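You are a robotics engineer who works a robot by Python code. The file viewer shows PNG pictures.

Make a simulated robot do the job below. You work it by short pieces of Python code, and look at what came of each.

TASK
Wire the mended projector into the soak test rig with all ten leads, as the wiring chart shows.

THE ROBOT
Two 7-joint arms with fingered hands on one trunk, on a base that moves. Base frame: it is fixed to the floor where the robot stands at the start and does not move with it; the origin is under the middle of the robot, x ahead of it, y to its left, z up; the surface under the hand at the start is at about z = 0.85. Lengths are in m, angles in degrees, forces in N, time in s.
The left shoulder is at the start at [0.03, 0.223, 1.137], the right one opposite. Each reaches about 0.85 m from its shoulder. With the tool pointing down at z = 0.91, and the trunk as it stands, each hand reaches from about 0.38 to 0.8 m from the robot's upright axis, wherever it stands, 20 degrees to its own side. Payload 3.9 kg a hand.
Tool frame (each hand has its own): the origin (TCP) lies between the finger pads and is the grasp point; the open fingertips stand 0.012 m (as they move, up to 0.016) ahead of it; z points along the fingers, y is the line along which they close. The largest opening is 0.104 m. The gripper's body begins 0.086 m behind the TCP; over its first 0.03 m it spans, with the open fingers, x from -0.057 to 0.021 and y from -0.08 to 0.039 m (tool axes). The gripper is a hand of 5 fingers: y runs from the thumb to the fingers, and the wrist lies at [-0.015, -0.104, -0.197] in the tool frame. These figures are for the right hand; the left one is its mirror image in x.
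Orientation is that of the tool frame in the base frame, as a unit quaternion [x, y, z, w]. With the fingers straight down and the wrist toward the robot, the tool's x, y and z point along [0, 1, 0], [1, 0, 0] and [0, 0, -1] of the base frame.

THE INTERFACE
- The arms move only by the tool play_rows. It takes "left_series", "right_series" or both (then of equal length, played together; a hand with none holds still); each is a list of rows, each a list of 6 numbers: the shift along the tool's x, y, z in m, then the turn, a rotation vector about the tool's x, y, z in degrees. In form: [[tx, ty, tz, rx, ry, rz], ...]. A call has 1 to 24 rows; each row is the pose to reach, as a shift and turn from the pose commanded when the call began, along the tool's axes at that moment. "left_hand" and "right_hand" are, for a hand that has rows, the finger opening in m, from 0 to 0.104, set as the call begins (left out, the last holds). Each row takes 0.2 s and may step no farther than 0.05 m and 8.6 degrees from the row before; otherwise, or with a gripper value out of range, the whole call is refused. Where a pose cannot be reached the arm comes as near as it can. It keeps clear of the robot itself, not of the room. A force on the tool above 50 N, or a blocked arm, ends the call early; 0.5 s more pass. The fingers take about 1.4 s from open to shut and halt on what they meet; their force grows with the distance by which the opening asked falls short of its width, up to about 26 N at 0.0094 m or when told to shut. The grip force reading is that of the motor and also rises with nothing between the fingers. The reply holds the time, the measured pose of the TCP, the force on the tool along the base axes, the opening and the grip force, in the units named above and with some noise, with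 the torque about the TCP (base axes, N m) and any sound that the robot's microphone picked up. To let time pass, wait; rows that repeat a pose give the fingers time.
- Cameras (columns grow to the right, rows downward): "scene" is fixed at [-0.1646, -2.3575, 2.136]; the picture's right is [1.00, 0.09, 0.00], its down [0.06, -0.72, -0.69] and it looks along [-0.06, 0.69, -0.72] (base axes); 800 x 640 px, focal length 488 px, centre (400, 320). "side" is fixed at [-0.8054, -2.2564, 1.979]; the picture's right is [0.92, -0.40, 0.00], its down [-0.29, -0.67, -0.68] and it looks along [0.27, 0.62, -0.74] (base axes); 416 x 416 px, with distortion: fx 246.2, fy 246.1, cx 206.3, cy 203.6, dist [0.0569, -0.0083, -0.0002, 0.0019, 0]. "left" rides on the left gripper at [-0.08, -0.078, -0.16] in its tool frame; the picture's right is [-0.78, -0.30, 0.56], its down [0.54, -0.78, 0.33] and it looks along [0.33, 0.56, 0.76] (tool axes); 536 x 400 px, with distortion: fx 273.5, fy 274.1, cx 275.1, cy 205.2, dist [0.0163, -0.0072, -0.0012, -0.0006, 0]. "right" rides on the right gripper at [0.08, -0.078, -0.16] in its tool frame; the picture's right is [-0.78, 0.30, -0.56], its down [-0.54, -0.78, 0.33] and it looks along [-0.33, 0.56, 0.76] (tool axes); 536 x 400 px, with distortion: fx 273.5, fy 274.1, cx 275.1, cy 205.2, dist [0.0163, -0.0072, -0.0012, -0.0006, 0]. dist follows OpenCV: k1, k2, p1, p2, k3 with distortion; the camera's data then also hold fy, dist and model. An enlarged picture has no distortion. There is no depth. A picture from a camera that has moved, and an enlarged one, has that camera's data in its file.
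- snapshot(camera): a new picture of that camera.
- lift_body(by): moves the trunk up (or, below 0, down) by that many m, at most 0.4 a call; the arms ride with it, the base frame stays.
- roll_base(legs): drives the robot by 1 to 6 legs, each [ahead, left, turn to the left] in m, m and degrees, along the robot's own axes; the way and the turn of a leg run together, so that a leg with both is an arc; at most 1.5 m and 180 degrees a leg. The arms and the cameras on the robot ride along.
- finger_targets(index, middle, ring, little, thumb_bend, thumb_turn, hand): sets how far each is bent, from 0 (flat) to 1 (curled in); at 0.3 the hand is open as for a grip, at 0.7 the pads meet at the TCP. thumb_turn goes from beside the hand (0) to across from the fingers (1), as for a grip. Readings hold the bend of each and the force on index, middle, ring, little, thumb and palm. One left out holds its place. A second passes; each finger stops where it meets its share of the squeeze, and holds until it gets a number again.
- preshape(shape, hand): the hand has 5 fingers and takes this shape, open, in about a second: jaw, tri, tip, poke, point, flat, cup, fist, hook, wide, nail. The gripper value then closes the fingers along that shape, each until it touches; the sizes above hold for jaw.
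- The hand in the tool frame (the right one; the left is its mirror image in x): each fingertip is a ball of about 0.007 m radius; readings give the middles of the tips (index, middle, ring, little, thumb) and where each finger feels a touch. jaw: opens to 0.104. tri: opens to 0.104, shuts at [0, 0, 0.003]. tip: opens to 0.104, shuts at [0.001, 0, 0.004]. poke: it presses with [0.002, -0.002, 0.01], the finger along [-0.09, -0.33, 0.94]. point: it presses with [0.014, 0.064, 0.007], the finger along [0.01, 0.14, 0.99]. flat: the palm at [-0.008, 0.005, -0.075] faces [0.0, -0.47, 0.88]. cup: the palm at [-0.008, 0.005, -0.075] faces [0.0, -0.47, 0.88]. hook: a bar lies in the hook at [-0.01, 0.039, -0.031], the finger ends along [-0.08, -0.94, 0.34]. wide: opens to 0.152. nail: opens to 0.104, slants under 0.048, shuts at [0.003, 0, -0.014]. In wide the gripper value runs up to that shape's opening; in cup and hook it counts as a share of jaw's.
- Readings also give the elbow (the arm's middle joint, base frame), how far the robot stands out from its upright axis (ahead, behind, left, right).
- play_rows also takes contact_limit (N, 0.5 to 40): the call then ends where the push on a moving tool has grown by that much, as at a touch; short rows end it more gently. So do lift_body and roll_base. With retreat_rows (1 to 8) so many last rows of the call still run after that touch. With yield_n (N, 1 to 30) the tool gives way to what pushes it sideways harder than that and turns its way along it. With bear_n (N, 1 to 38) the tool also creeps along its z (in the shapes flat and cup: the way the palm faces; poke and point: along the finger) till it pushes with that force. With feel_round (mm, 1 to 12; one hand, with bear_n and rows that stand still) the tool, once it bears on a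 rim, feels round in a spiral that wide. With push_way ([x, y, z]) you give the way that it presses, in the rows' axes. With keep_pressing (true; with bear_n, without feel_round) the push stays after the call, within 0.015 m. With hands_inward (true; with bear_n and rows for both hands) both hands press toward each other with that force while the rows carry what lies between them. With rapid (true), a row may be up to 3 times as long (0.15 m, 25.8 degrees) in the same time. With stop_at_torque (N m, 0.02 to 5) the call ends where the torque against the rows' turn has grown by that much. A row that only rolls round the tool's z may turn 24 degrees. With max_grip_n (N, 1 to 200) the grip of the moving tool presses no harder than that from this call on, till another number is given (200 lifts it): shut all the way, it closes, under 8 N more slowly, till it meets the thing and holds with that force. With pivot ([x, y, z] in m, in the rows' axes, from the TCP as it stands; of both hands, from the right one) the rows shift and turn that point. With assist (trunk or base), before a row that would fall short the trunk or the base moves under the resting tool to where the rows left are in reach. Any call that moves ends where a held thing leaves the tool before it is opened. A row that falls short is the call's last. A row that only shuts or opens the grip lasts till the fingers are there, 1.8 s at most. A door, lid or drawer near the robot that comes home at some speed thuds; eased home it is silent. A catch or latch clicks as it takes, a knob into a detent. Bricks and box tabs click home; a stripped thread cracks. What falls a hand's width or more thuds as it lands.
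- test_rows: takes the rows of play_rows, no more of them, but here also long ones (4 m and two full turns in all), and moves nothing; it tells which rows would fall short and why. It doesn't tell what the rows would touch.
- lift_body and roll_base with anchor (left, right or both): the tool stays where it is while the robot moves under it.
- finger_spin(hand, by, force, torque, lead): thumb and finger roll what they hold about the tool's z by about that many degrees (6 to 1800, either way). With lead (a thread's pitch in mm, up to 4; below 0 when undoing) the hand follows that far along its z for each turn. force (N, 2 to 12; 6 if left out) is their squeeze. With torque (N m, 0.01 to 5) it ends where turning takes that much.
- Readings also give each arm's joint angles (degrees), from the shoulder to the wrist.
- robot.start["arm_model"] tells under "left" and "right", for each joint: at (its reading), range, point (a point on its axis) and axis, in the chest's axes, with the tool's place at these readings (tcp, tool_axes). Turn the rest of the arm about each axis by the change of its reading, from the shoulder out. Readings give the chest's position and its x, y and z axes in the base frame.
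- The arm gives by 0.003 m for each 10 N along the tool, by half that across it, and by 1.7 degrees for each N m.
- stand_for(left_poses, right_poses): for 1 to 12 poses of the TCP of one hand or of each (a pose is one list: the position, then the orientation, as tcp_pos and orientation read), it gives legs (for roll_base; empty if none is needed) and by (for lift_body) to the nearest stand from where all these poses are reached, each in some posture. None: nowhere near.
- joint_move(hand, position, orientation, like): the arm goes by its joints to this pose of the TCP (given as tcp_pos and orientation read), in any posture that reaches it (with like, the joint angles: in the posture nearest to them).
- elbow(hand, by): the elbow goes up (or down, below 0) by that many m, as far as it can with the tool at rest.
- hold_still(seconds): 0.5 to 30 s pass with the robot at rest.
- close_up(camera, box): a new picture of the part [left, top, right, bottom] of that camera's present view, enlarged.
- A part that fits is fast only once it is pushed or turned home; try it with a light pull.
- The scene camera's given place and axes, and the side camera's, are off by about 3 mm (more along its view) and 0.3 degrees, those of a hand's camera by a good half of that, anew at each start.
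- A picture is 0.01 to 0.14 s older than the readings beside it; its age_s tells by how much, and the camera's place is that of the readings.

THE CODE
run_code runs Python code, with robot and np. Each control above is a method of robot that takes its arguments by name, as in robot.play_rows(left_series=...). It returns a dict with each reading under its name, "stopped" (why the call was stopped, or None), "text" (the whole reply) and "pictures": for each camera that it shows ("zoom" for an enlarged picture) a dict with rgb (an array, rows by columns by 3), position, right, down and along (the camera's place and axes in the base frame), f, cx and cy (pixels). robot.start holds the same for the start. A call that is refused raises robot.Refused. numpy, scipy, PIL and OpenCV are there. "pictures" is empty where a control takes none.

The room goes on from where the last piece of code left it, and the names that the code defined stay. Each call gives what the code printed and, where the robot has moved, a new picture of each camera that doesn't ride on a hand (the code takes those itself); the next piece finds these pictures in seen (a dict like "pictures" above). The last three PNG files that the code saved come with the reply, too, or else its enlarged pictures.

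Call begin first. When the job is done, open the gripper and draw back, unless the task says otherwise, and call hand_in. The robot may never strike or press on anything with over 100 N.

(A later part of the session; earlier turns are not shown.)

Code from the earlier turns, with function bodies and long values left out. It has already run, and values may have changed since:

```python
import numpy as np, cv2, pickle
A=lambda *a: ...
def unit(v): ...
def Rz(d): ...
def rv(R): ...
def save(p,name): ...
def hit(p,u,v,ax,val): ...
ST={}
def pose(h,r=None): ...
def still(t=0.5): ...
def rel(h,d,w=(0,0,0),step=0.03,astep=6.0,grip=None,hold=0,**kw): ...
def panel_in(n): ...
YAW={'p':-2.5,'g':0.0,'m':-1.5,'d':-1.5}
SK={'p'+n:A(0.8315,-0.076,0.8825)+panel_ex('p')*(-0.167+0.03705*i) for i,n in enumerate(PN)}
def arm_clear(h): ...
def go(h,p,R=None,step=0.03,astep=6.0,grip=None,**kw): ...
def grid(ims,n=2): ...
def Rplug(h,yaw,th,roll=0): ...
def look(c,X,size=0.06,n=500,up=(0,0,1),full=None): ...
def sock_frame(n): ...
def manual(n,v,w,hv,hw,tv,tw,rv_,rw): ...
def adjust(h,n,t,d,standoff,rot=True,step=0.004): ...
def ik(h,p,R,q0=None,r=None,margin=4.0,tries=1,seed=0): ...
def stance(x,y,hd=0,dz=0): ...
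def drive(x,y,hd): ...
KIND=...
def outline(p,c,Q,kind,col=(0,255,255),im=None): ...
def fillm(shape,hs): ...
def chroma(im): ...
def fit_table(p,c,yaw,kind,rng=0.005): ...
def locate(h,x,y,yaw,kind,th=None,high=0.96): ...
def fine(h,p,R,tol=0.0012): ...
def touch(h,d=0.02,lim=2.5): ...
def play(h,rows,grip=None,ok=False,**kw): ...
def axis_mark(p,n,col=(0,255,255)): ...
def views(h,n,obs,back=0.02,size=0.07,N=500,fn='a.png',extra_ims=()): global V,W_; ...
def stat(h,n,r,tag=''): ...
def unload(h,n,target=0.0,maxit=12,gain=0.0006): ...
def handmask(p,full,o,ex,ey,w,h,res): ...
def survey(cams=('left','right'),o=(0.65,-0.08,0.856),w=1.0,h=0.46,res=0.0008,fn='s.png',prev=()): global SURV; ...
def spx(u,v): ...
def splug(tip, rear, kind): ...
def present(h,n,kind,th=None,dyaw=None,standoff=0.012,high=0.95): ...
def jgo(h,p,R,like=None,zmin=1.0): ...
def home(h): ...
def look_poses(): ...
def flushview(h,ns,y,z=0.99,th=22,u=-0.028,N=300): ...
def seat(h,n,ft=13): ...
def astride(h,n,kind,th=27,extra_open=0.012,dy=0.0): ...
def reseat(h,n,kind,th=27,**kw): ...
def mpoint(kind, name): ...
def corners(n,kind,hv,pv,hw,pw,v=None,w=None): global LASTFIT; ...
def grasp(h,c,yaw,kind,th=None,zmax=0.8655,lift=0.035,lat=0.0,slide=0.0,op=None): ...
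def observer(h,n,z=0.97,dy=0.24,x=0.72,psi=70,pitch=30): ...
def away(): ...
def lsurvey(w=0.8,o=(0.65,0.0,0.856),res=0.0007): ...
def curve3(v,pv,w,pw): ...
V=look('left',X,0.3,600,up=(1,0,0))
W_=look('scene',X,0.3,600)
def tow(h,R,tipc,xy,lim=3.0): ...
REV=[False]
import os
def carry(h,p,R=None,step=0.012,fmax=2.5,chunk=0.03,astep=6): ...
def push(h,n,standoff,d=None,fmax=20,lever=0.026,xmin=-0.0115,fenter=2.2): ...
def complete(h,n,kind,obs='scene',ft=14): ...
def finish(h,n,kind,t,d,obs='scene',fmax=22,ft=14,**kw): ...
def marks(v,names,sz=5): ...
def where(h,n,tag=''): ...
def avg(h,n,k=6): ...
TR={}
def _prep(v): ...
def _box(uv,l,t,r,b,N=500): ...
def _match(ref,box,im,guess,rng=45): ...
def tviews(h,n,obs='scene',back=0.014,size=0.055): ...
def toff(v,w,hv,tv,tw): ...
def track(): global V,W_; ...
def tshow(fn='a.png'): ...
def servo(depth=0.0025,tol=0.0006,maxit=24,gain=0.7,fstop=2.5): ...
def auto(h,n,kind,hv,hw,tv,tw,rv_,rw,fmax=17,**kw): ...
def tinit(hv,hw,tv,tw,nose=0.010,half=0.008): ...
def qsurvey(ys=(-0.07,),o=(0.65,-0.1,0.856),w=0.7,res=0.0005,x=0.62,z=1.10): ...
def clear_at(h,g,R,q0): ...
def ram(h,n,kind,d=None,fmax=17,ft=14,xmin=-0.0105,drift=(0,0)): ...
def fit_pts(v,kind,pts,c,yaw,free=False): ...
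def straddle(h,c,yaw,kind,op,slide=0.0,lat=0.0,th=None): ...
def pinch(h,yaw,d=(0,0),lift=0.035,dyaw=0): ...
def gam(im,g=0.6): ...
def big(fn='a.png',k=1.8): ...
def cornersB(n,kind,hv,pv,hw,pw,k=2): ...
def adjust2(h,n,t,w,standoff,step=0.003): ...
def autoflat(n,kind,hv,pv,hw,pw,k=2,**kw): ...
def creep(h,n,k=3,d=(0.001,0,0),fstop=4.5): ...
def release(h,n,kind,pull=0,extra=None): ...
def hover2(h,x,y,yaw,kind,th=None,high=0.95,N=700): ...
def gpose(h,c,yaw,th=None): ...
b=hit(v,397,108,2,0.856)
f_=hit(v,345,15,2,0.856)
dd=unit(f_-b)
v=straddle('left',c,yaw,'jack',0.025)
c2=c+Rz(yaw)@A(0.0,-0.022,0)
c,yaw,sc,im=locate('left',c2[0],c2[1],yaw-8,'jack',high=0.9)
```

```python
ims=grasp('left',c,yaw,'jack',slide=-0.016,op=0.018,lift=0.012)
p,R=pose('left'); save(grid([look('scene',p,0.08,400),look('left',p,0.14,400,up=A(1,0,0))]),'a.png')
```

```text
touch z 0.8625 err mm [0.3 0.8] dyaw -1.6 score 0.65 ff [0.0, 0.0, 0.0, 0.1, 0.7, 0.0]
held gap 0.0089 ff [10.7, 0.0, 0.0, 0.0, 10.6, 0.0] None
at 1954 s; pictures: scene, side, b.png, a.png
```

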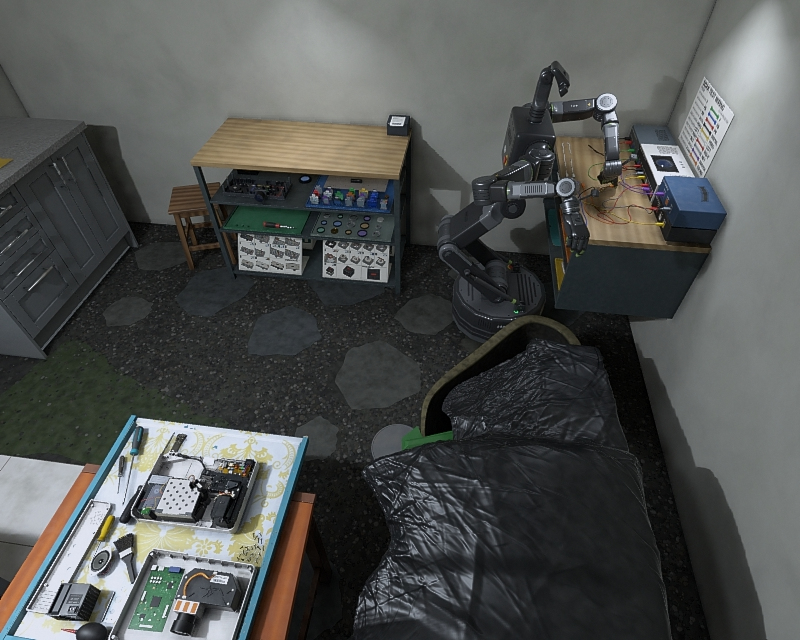

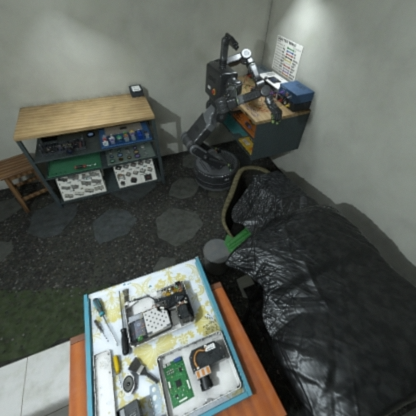

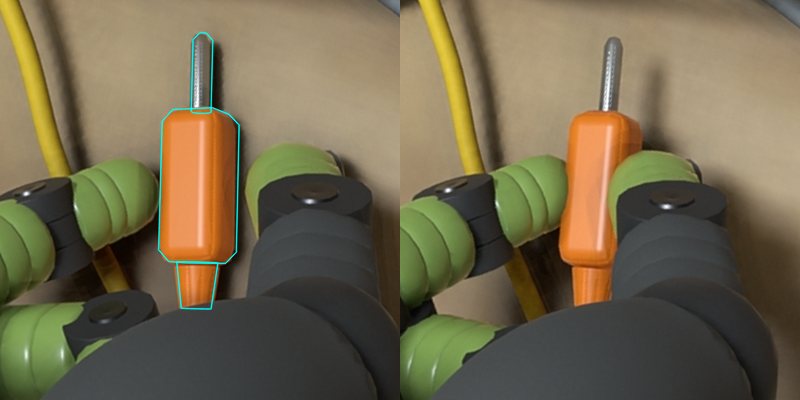

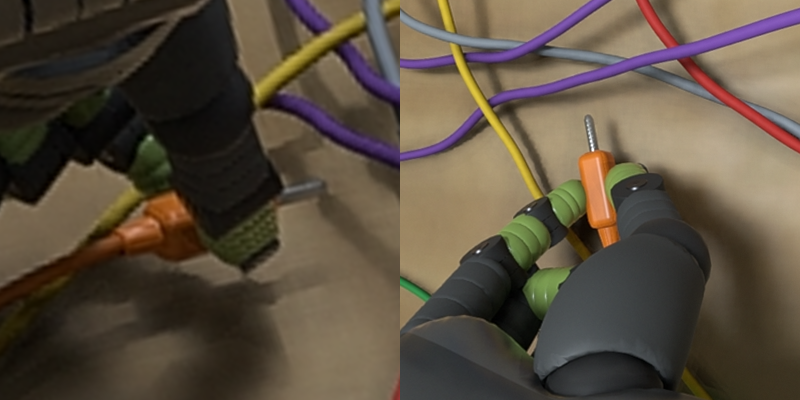

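```python
n='pSOUND'; a=panel_in(n); F=sock_frame(n)
rel('left',[0,0,0.045],step=0.01)
def reach(h,n,bx,by,bh,hd=None,th=32,q0=None,back=0.018):
    a=panel_in(n); R=Rplug(h,YAW[n[0]]+(1 if hd is None else hd),th); g=SK[n]-a*back+A(0,0,0.005)
    r=stance(bx,by,bh); e,q=ik(h,g,R,[90,10,-105,80,-130,90,-10] if q0 is None else q0,r); return round(float(e),1),np.round(q)
for st in[(0.206,-0.2526,0),(0.25,-0.25,0),(0.25,-0.27,-12),(0.25,-0.285,-24)]:
    print(st,reach('left',n,*st))
for k in('dLEFT','mSOUND'):
  for st in[(0.25,-0.285,-24),(0.25,-0.285,-30),(0.25,-0.285,-36),(0.25,-0.285,-42)]:
    print(k,st,reach('left',k,*st))
```

```text
(0.206, -0.2526, 0) (0.0, array([  90.,   -5., -104.,   64., -127.,  103.,  -12.]))
(0.25, -0.25, 0) (0.0, array([  91.,   -2., -104.,   76., -124.,  108.,   -4.]))
(0.25, -0.27, -12) (0.0, array([  99.,   14., -114.,   92., -114.,  105.,    9.]))
(0.25, -0.285, -24) (0.0, array([  99.,   33., -114.,  105., -115.,  110.,   16.]))
dLEFT (0.25, -0.285, -24) (0.0, array([  95.,   -1., -110.,   67., -108.,  111.,   10.]))
dLEFT (0.25, -0.285, -30) (0.0, array([  96.,    7., -112.,   75., -105.,  111.,   15.]))
dLEFT (0.25, -0.285, -36) (0.0, array([  99.,   15., -116.,   82., -101.,  110.,   20.]))
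dLEFT (0.25, -0.285, -42) (0.0, array([ 101.,   23., -118.,   88.,  -99.,  110.,   25.]))
mSOUND (0.25, -0.285, -24) (0.0, array([ 106.,   -1., -113.,   70.,  -98.,  111.,    7.]))
mSOUND (0.25, -0.285, -30) (0.0, array([ 109.,    7., -117.,   77.,  -94.,  110.,   13.]))
mSOUND (0.25, -0.285, -36) (0.0, array([ 110.,   15., -118.,   84.,  -93.,  111.,   17.]))
mSOUND (0.25, -0.285, -42) (0.0, array([ 112.,   23., -121.,   90.,  -91.,  111.,   21.]))
at 1956 s; pictures: scene, side
```

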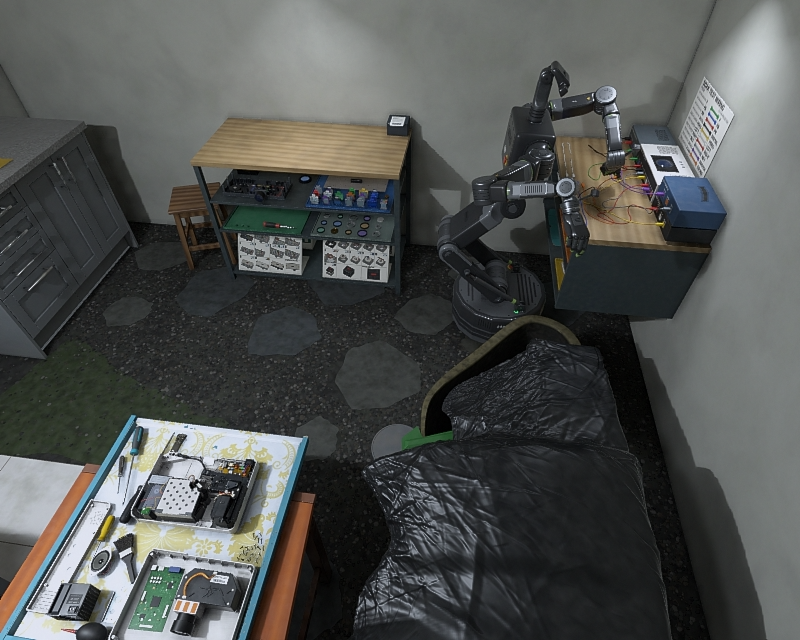

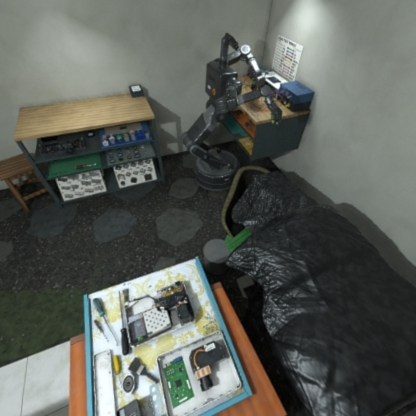

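```python
ok=carry('left',[0.72,-0.215,0.935],Rplug('left',0,32))
present('left',n,'jack',dyaw=2,high=0.93,standoff=0.009); print(arm_clear('left'),ST['left_mean force']); views('left',n,'scene',0.025,0.08)
```

```text
at [ 0.72  -0.214  0.936] f [0.2, -0.5, -0.1] ff 10.4
presented [91.3, -2.4, -103.9, 71.7, -124.9, 106.1, -6.4] 10.0 0.0089
{'stack': 0.127, 'proj': 0.152, 'table': 0.165, 'lwall': 0.444, 'fwall': 0.337} [-0.43, 0.23, -0.16]
at 1964 s; pictures: scene, side, a.png
```

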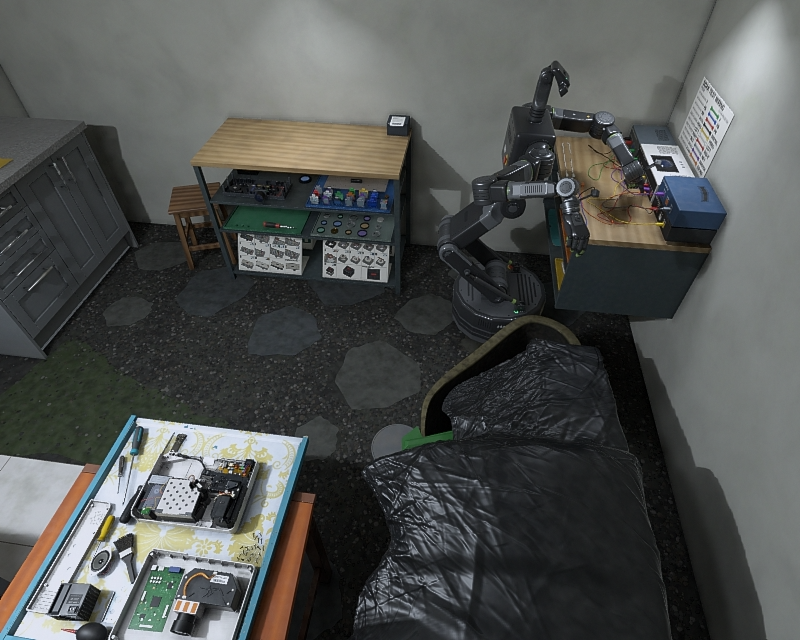

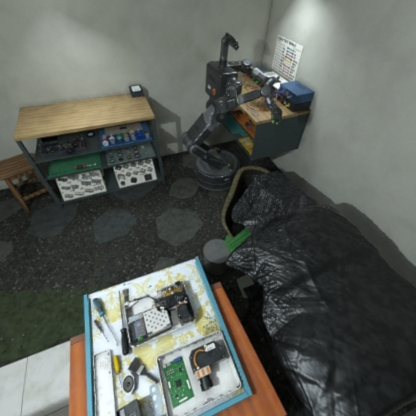

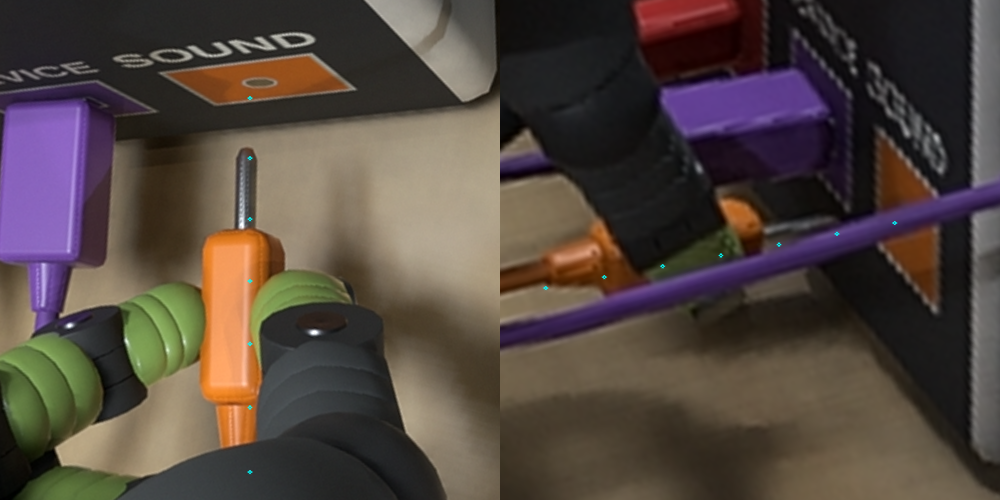

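```python
t,d=manual(n,V,W_,(258,83),(407,221),(246,148),(340,219),(237,440),(48,267))
adjust('left',n,t,unit(a+(d-a)*0.5),0.0055); tviews('left',n,back=0.022,size=0.07); big(k=2)
```

```text
tip offset mm [-11.08   1.31   1.88] err [0.01, 0.01] yaw -1.7 pitch up -0.3
at 1965 s; pictures: scene, side, a.png
```

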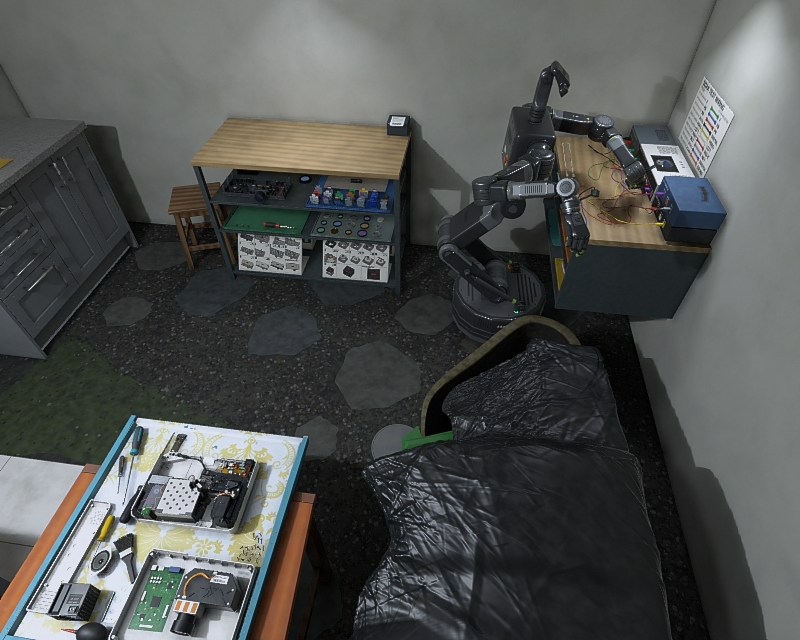

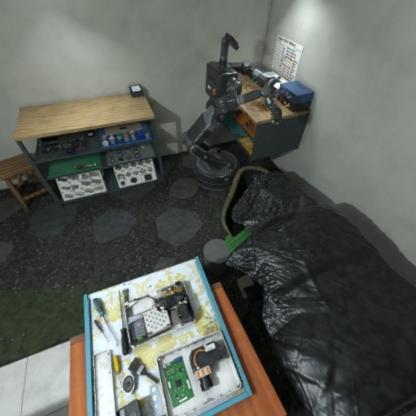

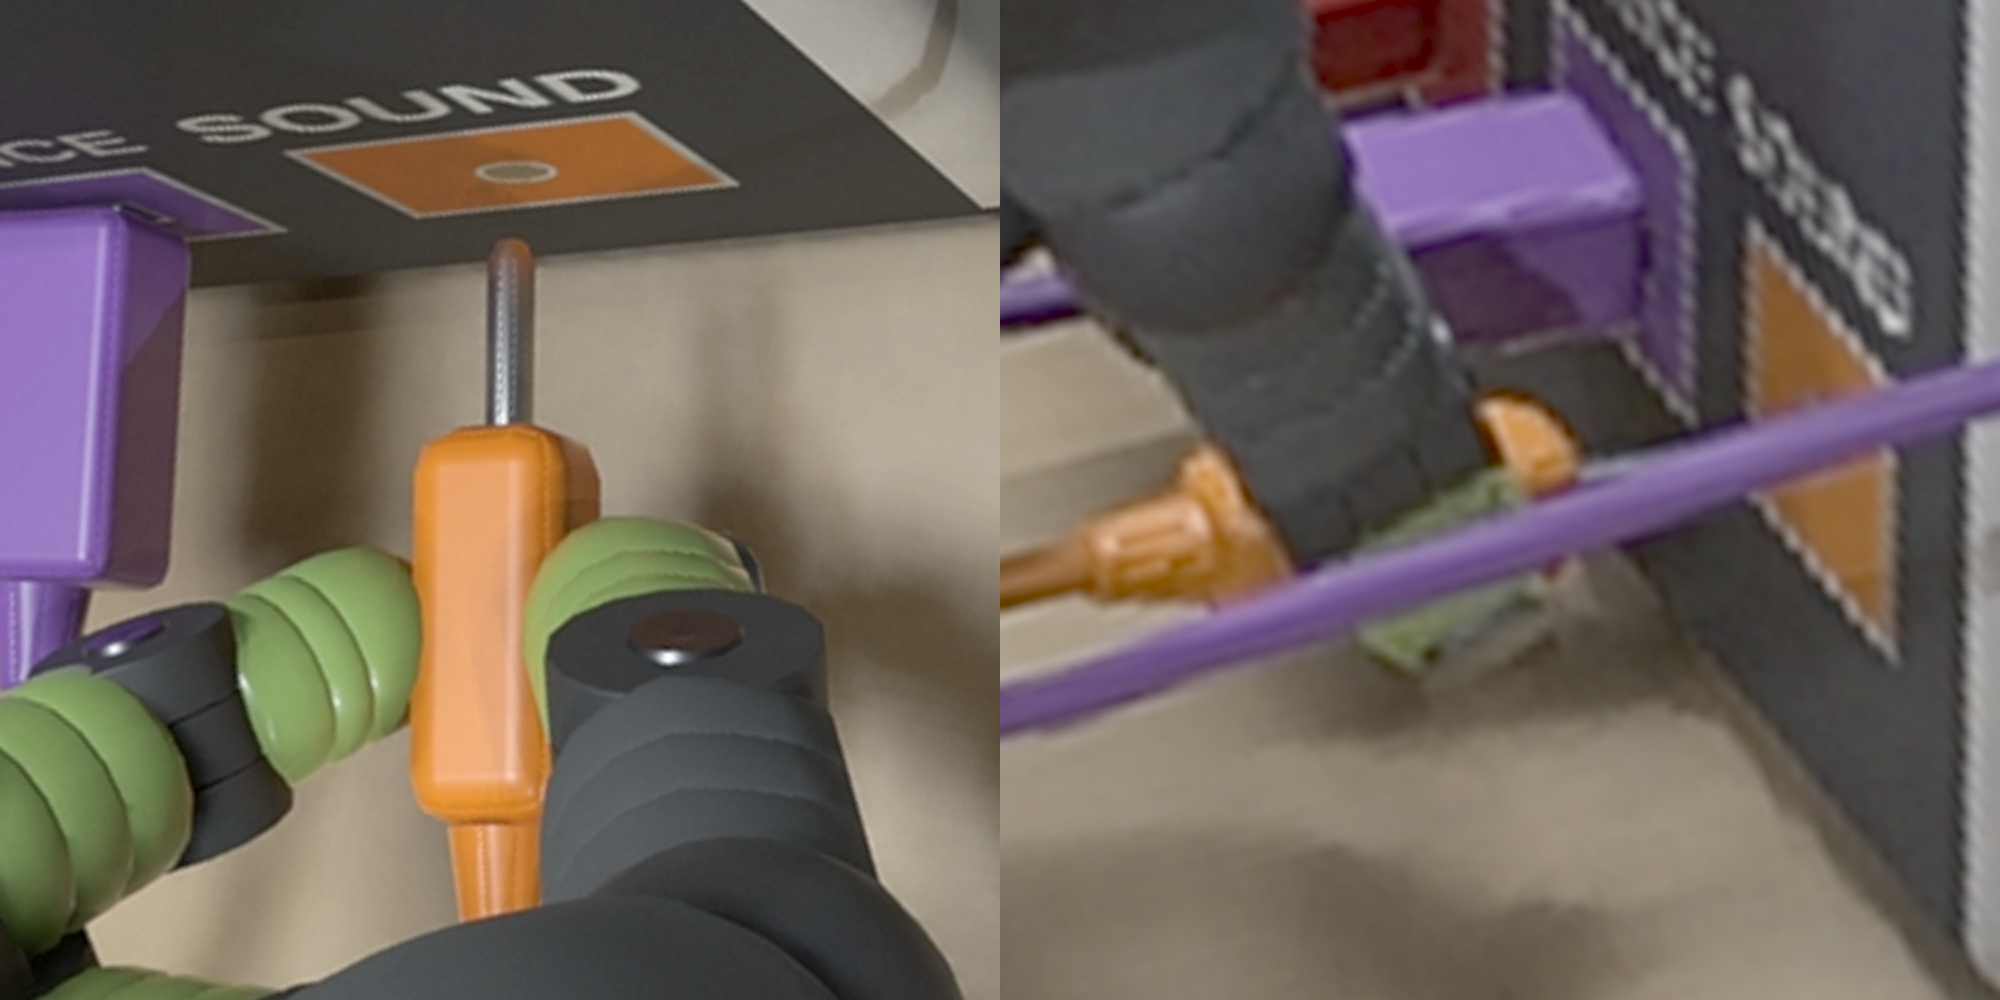

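```python
print(tinit((257.5,86),(411.5,220),(255.5,119),(376,223.5),nose=0.014)*1000); TR['bw']=[20,185,160,285]
res=servo(depth=0.0022)
```

```text
[-5.0438  0.231   0.341 ]
  mv [ 3.  -0.1 -0.2] off [-3.34 -0.66  0.19] F [-0.3 -0.  -0.3] (0.96, 0.98, 0.94) 0.28
  mv [ 0.8  0.5 -0.1] off [-1.88 -0.3  -0.16] F [-0.2 -0.5 -0.1] (0.94, 0.91, 0.89) 0.28
  mv [1.2 0.2 0.1] off [-0.64 -0.2   0.1 ] F [-0.1 -0.2 -0.3] (0.89, 0.82, 0.93) 0.25
  mv [ 1.2  0.1 -0. ] off [ 0.09  0.19 -0.23] F [-0.9 -0.3  0.1] (0.86, 0.8, 0.87) 0.35
  mv [ 1.2 -0.1  0.1] off [ 2.42 -0.27  0.2 ] F [-1.1 -0.1  0. ] (0.75, 0.74, 0.86) 0.33
in
at 1971 s; pictures: scene, side, a.png
```

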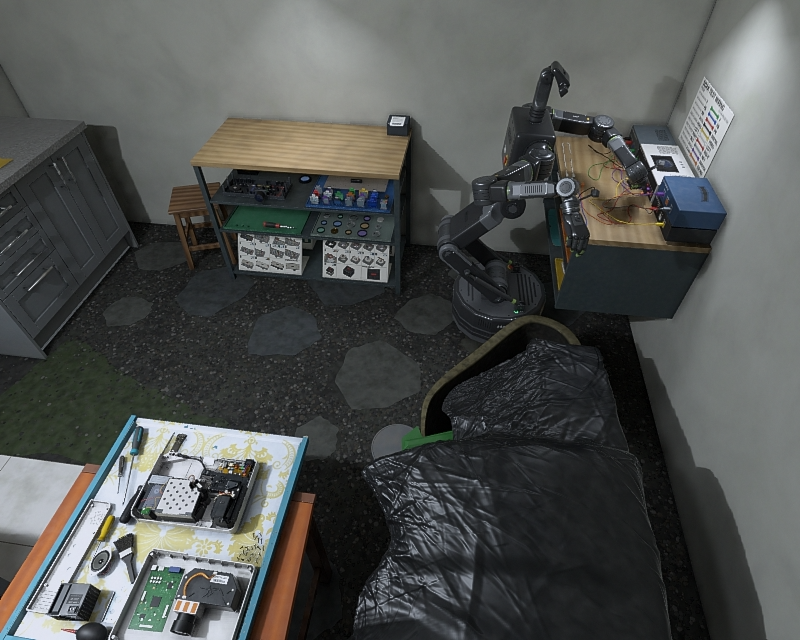

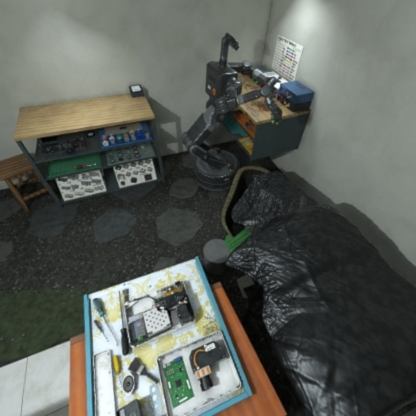

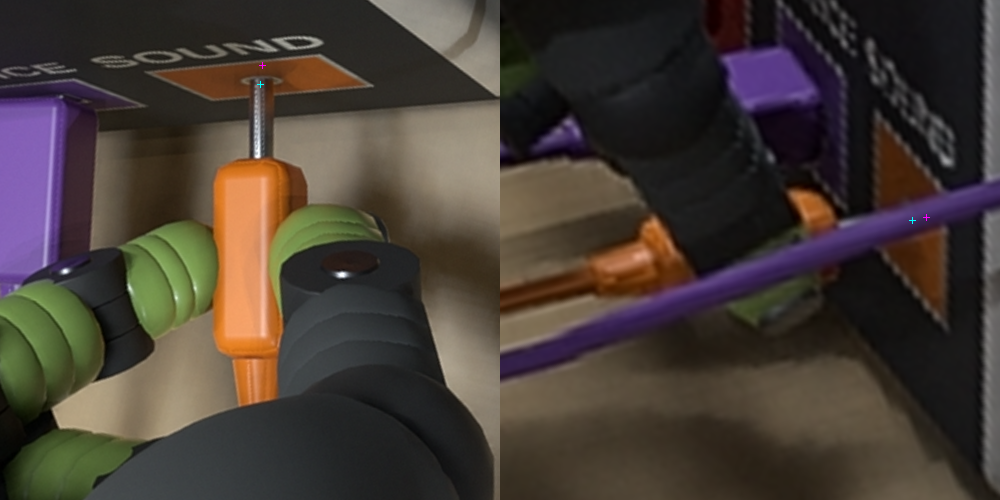

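```python
ram('left',n,'jack',None,fmax=18,drift=(-0.08,0))
```

```text
start [-27.9  -0.5   6.7] F [-0.4 -0.2 -0.1] grip 10.2 0.0089
   push [-25.2  -1.4   6.9] F [-2.9  0.1  0.2] grip 25.0 0.008
   push [-24.2   0.    6. ] F [-3.8  0.4  0.7] grip 25.3 0.0079
   push [-22.2  -2.4   6.6] F [-4.2  0.6  0.5] grip 25.3 0.0079
   push [-19.7  -1.2   6.7] F [-8.2  0.3  1.4] grip 25.5 0.0079
   push [-18.5  -0.8   6.4] F [-10.8   0.6   1.6] grip 25.4 0.0079
  >> heard: snap
   push [-14.9  -2.    6.4] F [-8.3  0.3  1.2] grip 25.2 0.0079
snap True
   seated [-14.2  -1.6   6.5] F [-14.5   2.2   0.4] grip 26.3 0.008
   at -2.0 N: [-15.4  -2.    6.6] [-2.   0.5 -0.3]
   open [0.06, -0.2, -0.14] [0.1, 0.0, 0.0, 0.1, 0.0, 0.1]
at 1990 s; pictures: scene, side, a.png
```

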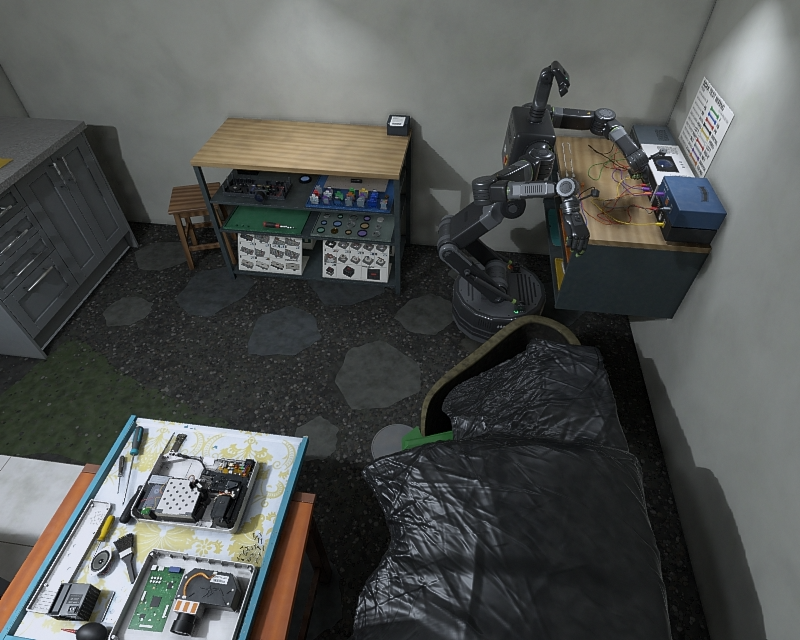

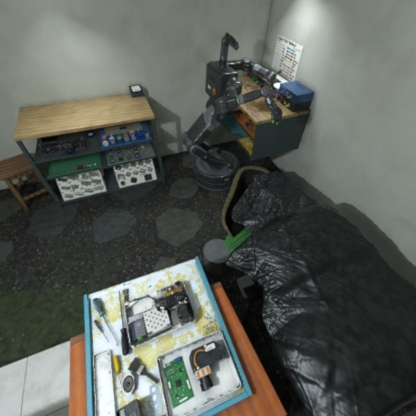

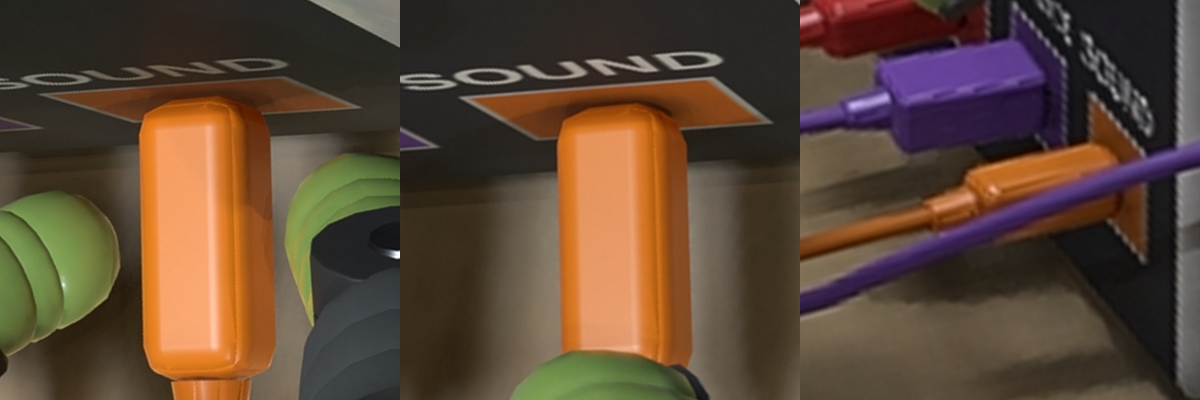

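```python
go('left',[0.72,-0.17,1.0],Rplug('left',-10,28))
drive(0.13,-0.25,0)
go('left',[0.58,-0.06,1.0],Rplug('left',-70,22))
c,yaw,sc,im=locate('left',0.500,-0.059,-94,'rca',high=0.95); print(ST['left_joint angles'],arm_clear('left'))
save(grid([im,look('left',c,0.14,400,up=Rz(yaw)@A(1,0,0)),look('scene',A(0.6,-0.15,0.86),0.35,400)],3),'a.png')
```

```text
!! off by 0.0040 m 0.2 deg
base [0.1322, -0.2468, 0.1] 
located [ 0.4995 -0.0591  0.856 ] yaw -93.2 score 0.42
[111.8, 85.6, -128.7, 138.1, -126.1, 30.7, -104.9] {'stack': 0.522, 'proj': 0.41, 'table': 0.175, 'lwall': 0.114, 'fwall': 0.604}
at 2002 s; pictures: scene, side, a.png
```

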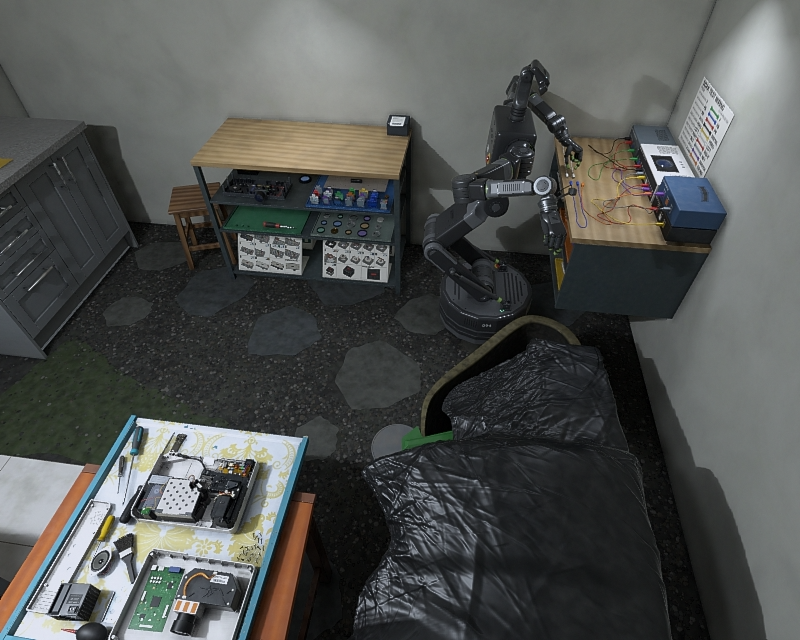

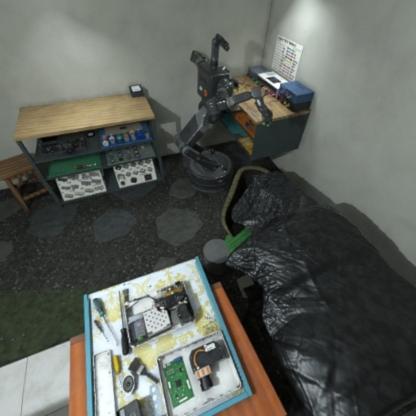

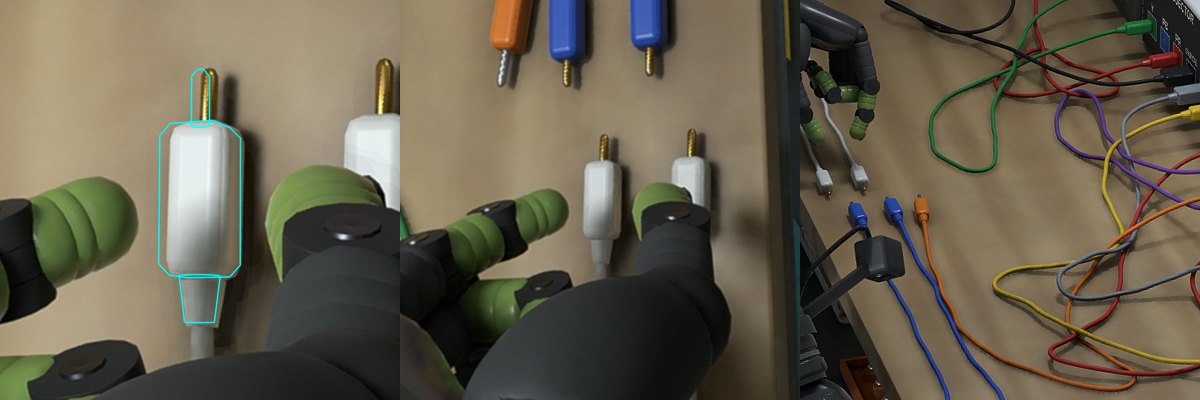

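```python
c=c+Rz(yaw)@A(0,-0.0012,0); yaw-=0.7
v=straddle('left',c,yaw,'rca',0.0185,lat=0.0005)
```

```text
touch 0.8645 True
at 2008 s; pictures: scene, side, a.png
```

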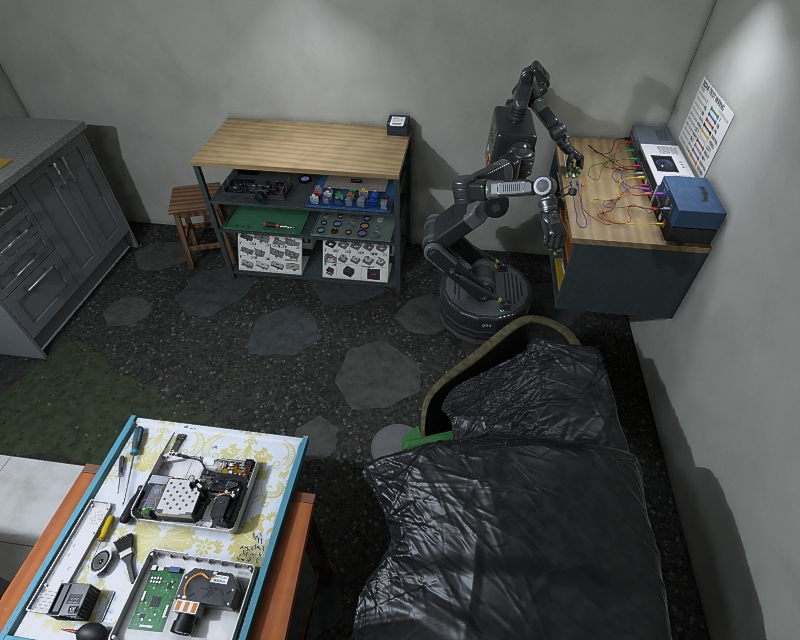

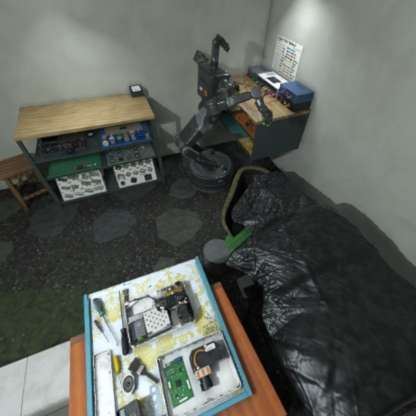

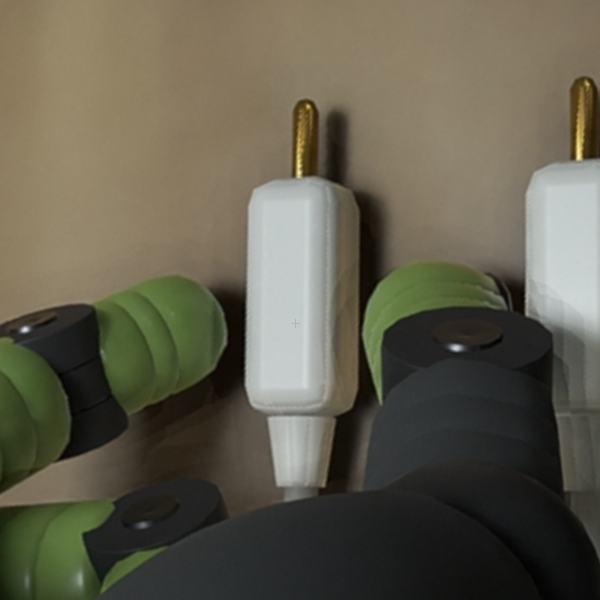

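```python
touch('left',0.006,3.0)
pinch('left',yaw,lift=0.012)
good=ST['left_finger_gap']>0.006 and ST['left_finger forces'][0]<16; print(good)
if good:
    rel('left',[0,0,0.04],step=0.008)
    ok=carry('left',[0.55,-0.07,0.93],Rplug('left',-80,32))
    if ok: ok=carry('left',[0.62,-0.11,0.935],Rplug('left',-35,32))
    drive(0.22,-0.25,0)
    n='pLEFT'; a=panel_in(n); F=sock_frame(n)
    ok=carry('left',[0.745,-0.127,0.94],Rplug('left',0,32))
    present('left',n,'rca',dyaw=2,high=0.93,standoff=0.010); print(arm_clear('left'),ST['left_mean force']); views('left',n,'scene',0.025,0.08)
```

```text
z 0.8642
held gap 0.0069 ff [10.5, 0.0, 0.0, 0.1, 10.5, 0.0] None
True
at [ 0.551 -0.071  0.928] f [-0.9, -0.1, 0.1] ff 10.4
at [ 0.619 -0.111  0.935] f [0.3, 0.2, -0.3] ff 10.6
base [0.2194, -0.2503, -0.2] 
at [ 0.745 -0.127  0.94 ] f [0.1, 1.0, -0.2] ff 10.6
  !! off by 0.0032 m 0.3 deg
presented [100.0, 12.6, -117.9, 88.4, -118.6, 95.5, -0.6] 10.5 0.007
{'stack': 0.151, 'proj': 0.141, 'table': 0.16, 'lwall': 0.391, 'fwall': 0.33} [0.12, 0.13, -0.23]
at 2030 s; pictures: scene, side, b.png, a.png
```

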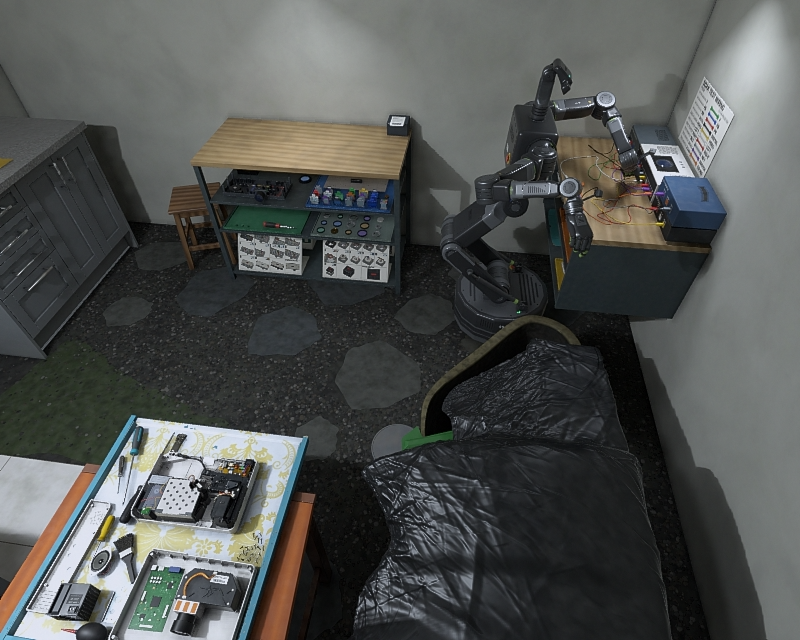

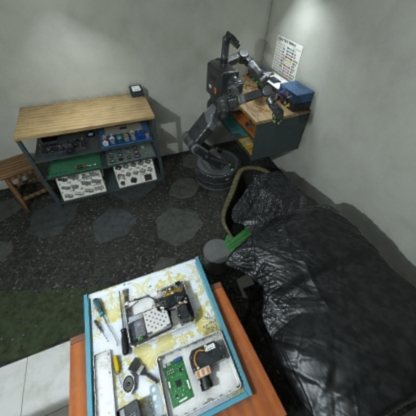

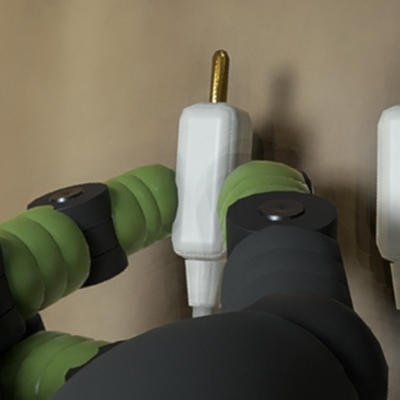

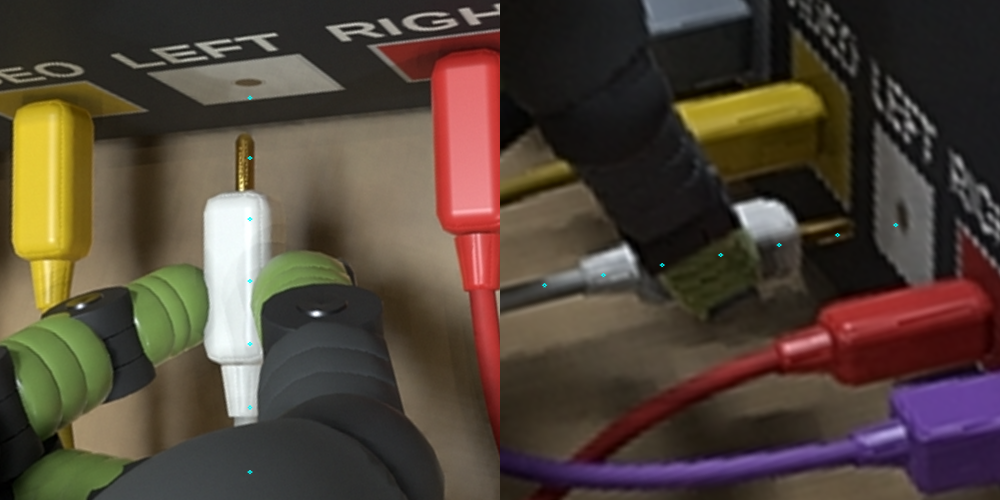

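```python
t,d=manual(n,V,W_,(248,82),(403,213),(244,134),(352,229),(242,417),(82,277))
adjust('left',n,t,unit(a+(d-a)*0.5),0.005); tviews('left',n)
```

```text
tip offset mm [-8.06  1.69 -2.23] err [0.05, 0.05] yaw -0.7 pitch up 0.8
at 2030 s; pictures: scene, side, a.png
```

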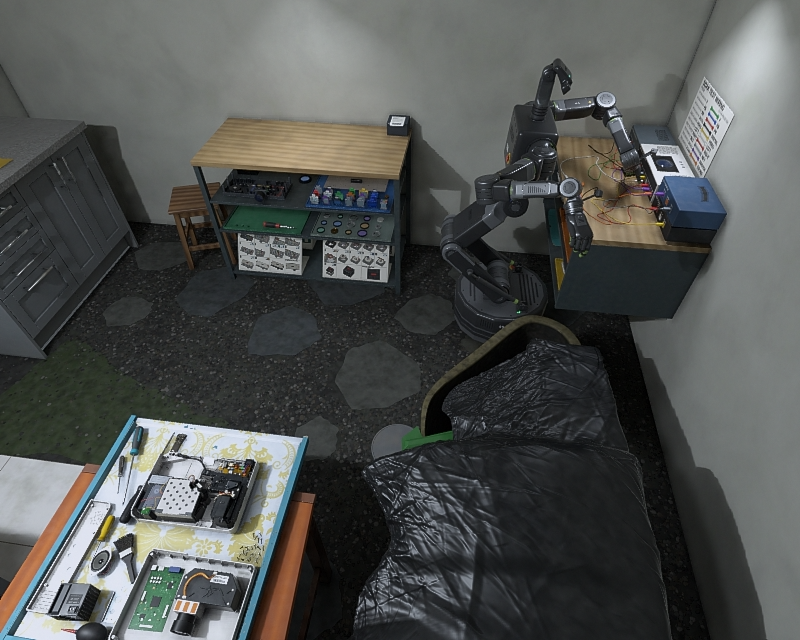

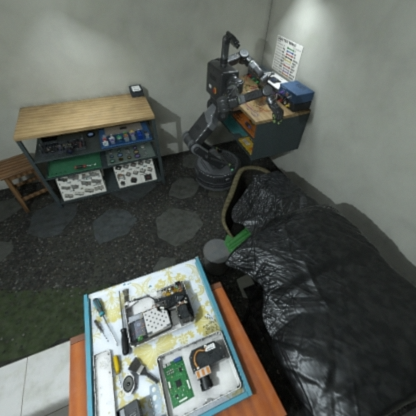

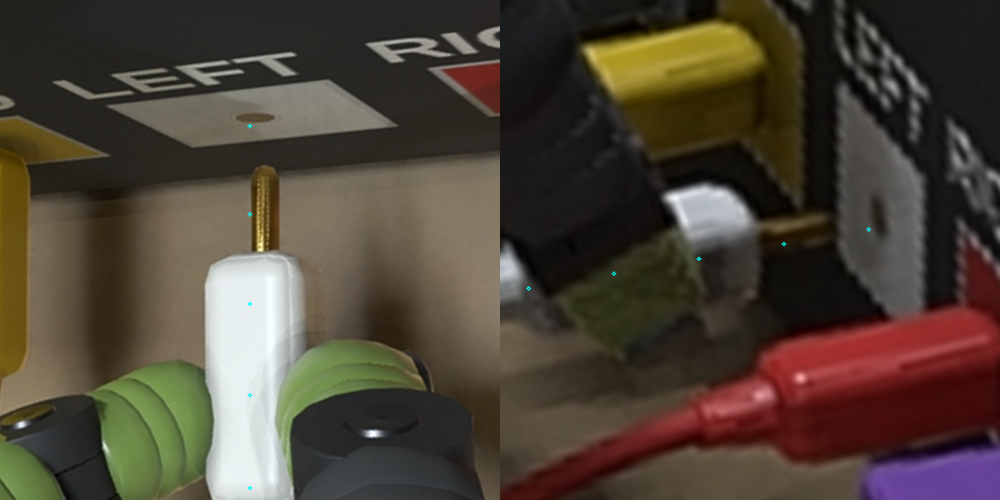

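```python
def auto(h,n,kind,hv,hw,tv,tw,rv_,rw,fmax=17,ft=14,**kw):
    t,d=manual(n,V,W_,hv,hw,tv,tw,rv_,rw); tinit(hv,hw,tv,tw,nose=KIND[kind][3],half=KIND[kind][1]/2+0.002)
    res=servo(**kw)
    if res=='in' and np.linalg.norm(TR['off'][1:])<0.001:
        os.replace('a.png','b.png'); return ram(h,n,kind,d,fmax=fmax,ft=ft,drift=(-0.1,0))
auto('left',n,'rca',(255,118),(378,215),(265,166),(340,226),(263,495),(5,277))
```

```text
tip offset mm [-5.34 -1.39  0.24] err [0.3, 0.3] yaw 0.1 pitch up -1.3
  mv [ 1.8  1.  -0.2] off [-2.41 -0.38  0.7 ] F [ 0.2  0.  -0. ] (0.94, 0.95, 0.92) 0.27
  mv [ 0.3  0.3 -0.5] off [-1.99  0.89  0.32] F [-0.1  0.2 -0.4] (0.93, 0.93, 0.88) 0.26
  mv [ 0.1 -0.6 -0.2] off [-2.15 -0.    0.09] F [-0.1 -0.  -0.1] (0.93, 0.95, 0.89) 0.23
  mv [ 1.2  0.  -0. ] off [-1.55  0.19 -0.34] F [-0.4  0.4  0. ] (0.92, 0.92, 0.92) 0.2
  mv [ 1.2 -0.1  0.2] off [-0.11  0.53  0.39] F [ 0.1  0.1 -0.3] (0.85, 0.83, 0.9) 0.17
  mv [ 1.2 -0.3 -0.2] off [ 1.22  0.08 -0.95] F [-0.5  0.2  0.2] (0.77, 0.76, 0.88) 0.11
  mv [1. 0. 0.] off [ 1.94  0.18 -0.85] F [-0.5  0.2 -0.2] (0.73, 0.72, 0.85) 0.16
in
   start [-29.5  -0.    6. ] F [-0.7  0.4 -0.3] grip 10.7 0.007
   push [-26.8  -1.5   7.1] F [-1.8  0.5  0.1] grip 11.8 0.0064
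   push [-24.8  -0.5   6.8] F [-3.7  0.3  0. ] grip 25.1 0.0056
   push [-24.1  -1.3   6.7] F [-8.1  0.5  0.4] grip 25.7 0.0056
   push [-22.1  -0.2   7.2] F [-10.2   1.5   1. ] grip 26.2 0.0056
  >> heard: snap
   push [-19.3  -0.8   7.4] F [-7.9  1.8  0.9] grip 26.1 0.0055
snap True
   seated [-17.9  -0.3   6. ] F [-14.1   2.5   2.1] grip 27.6 0.0056
   at -2.0 N: [-20.3   0.4   6.7] [-1.8  1.8 -1.9]
   open [-0.26, -0.05, 0.32] [0.0, 0.0, 0.0, 0.0, 0.0, 0.1]
at 2056 s; pictures: scene, side, b.png, a.png
```

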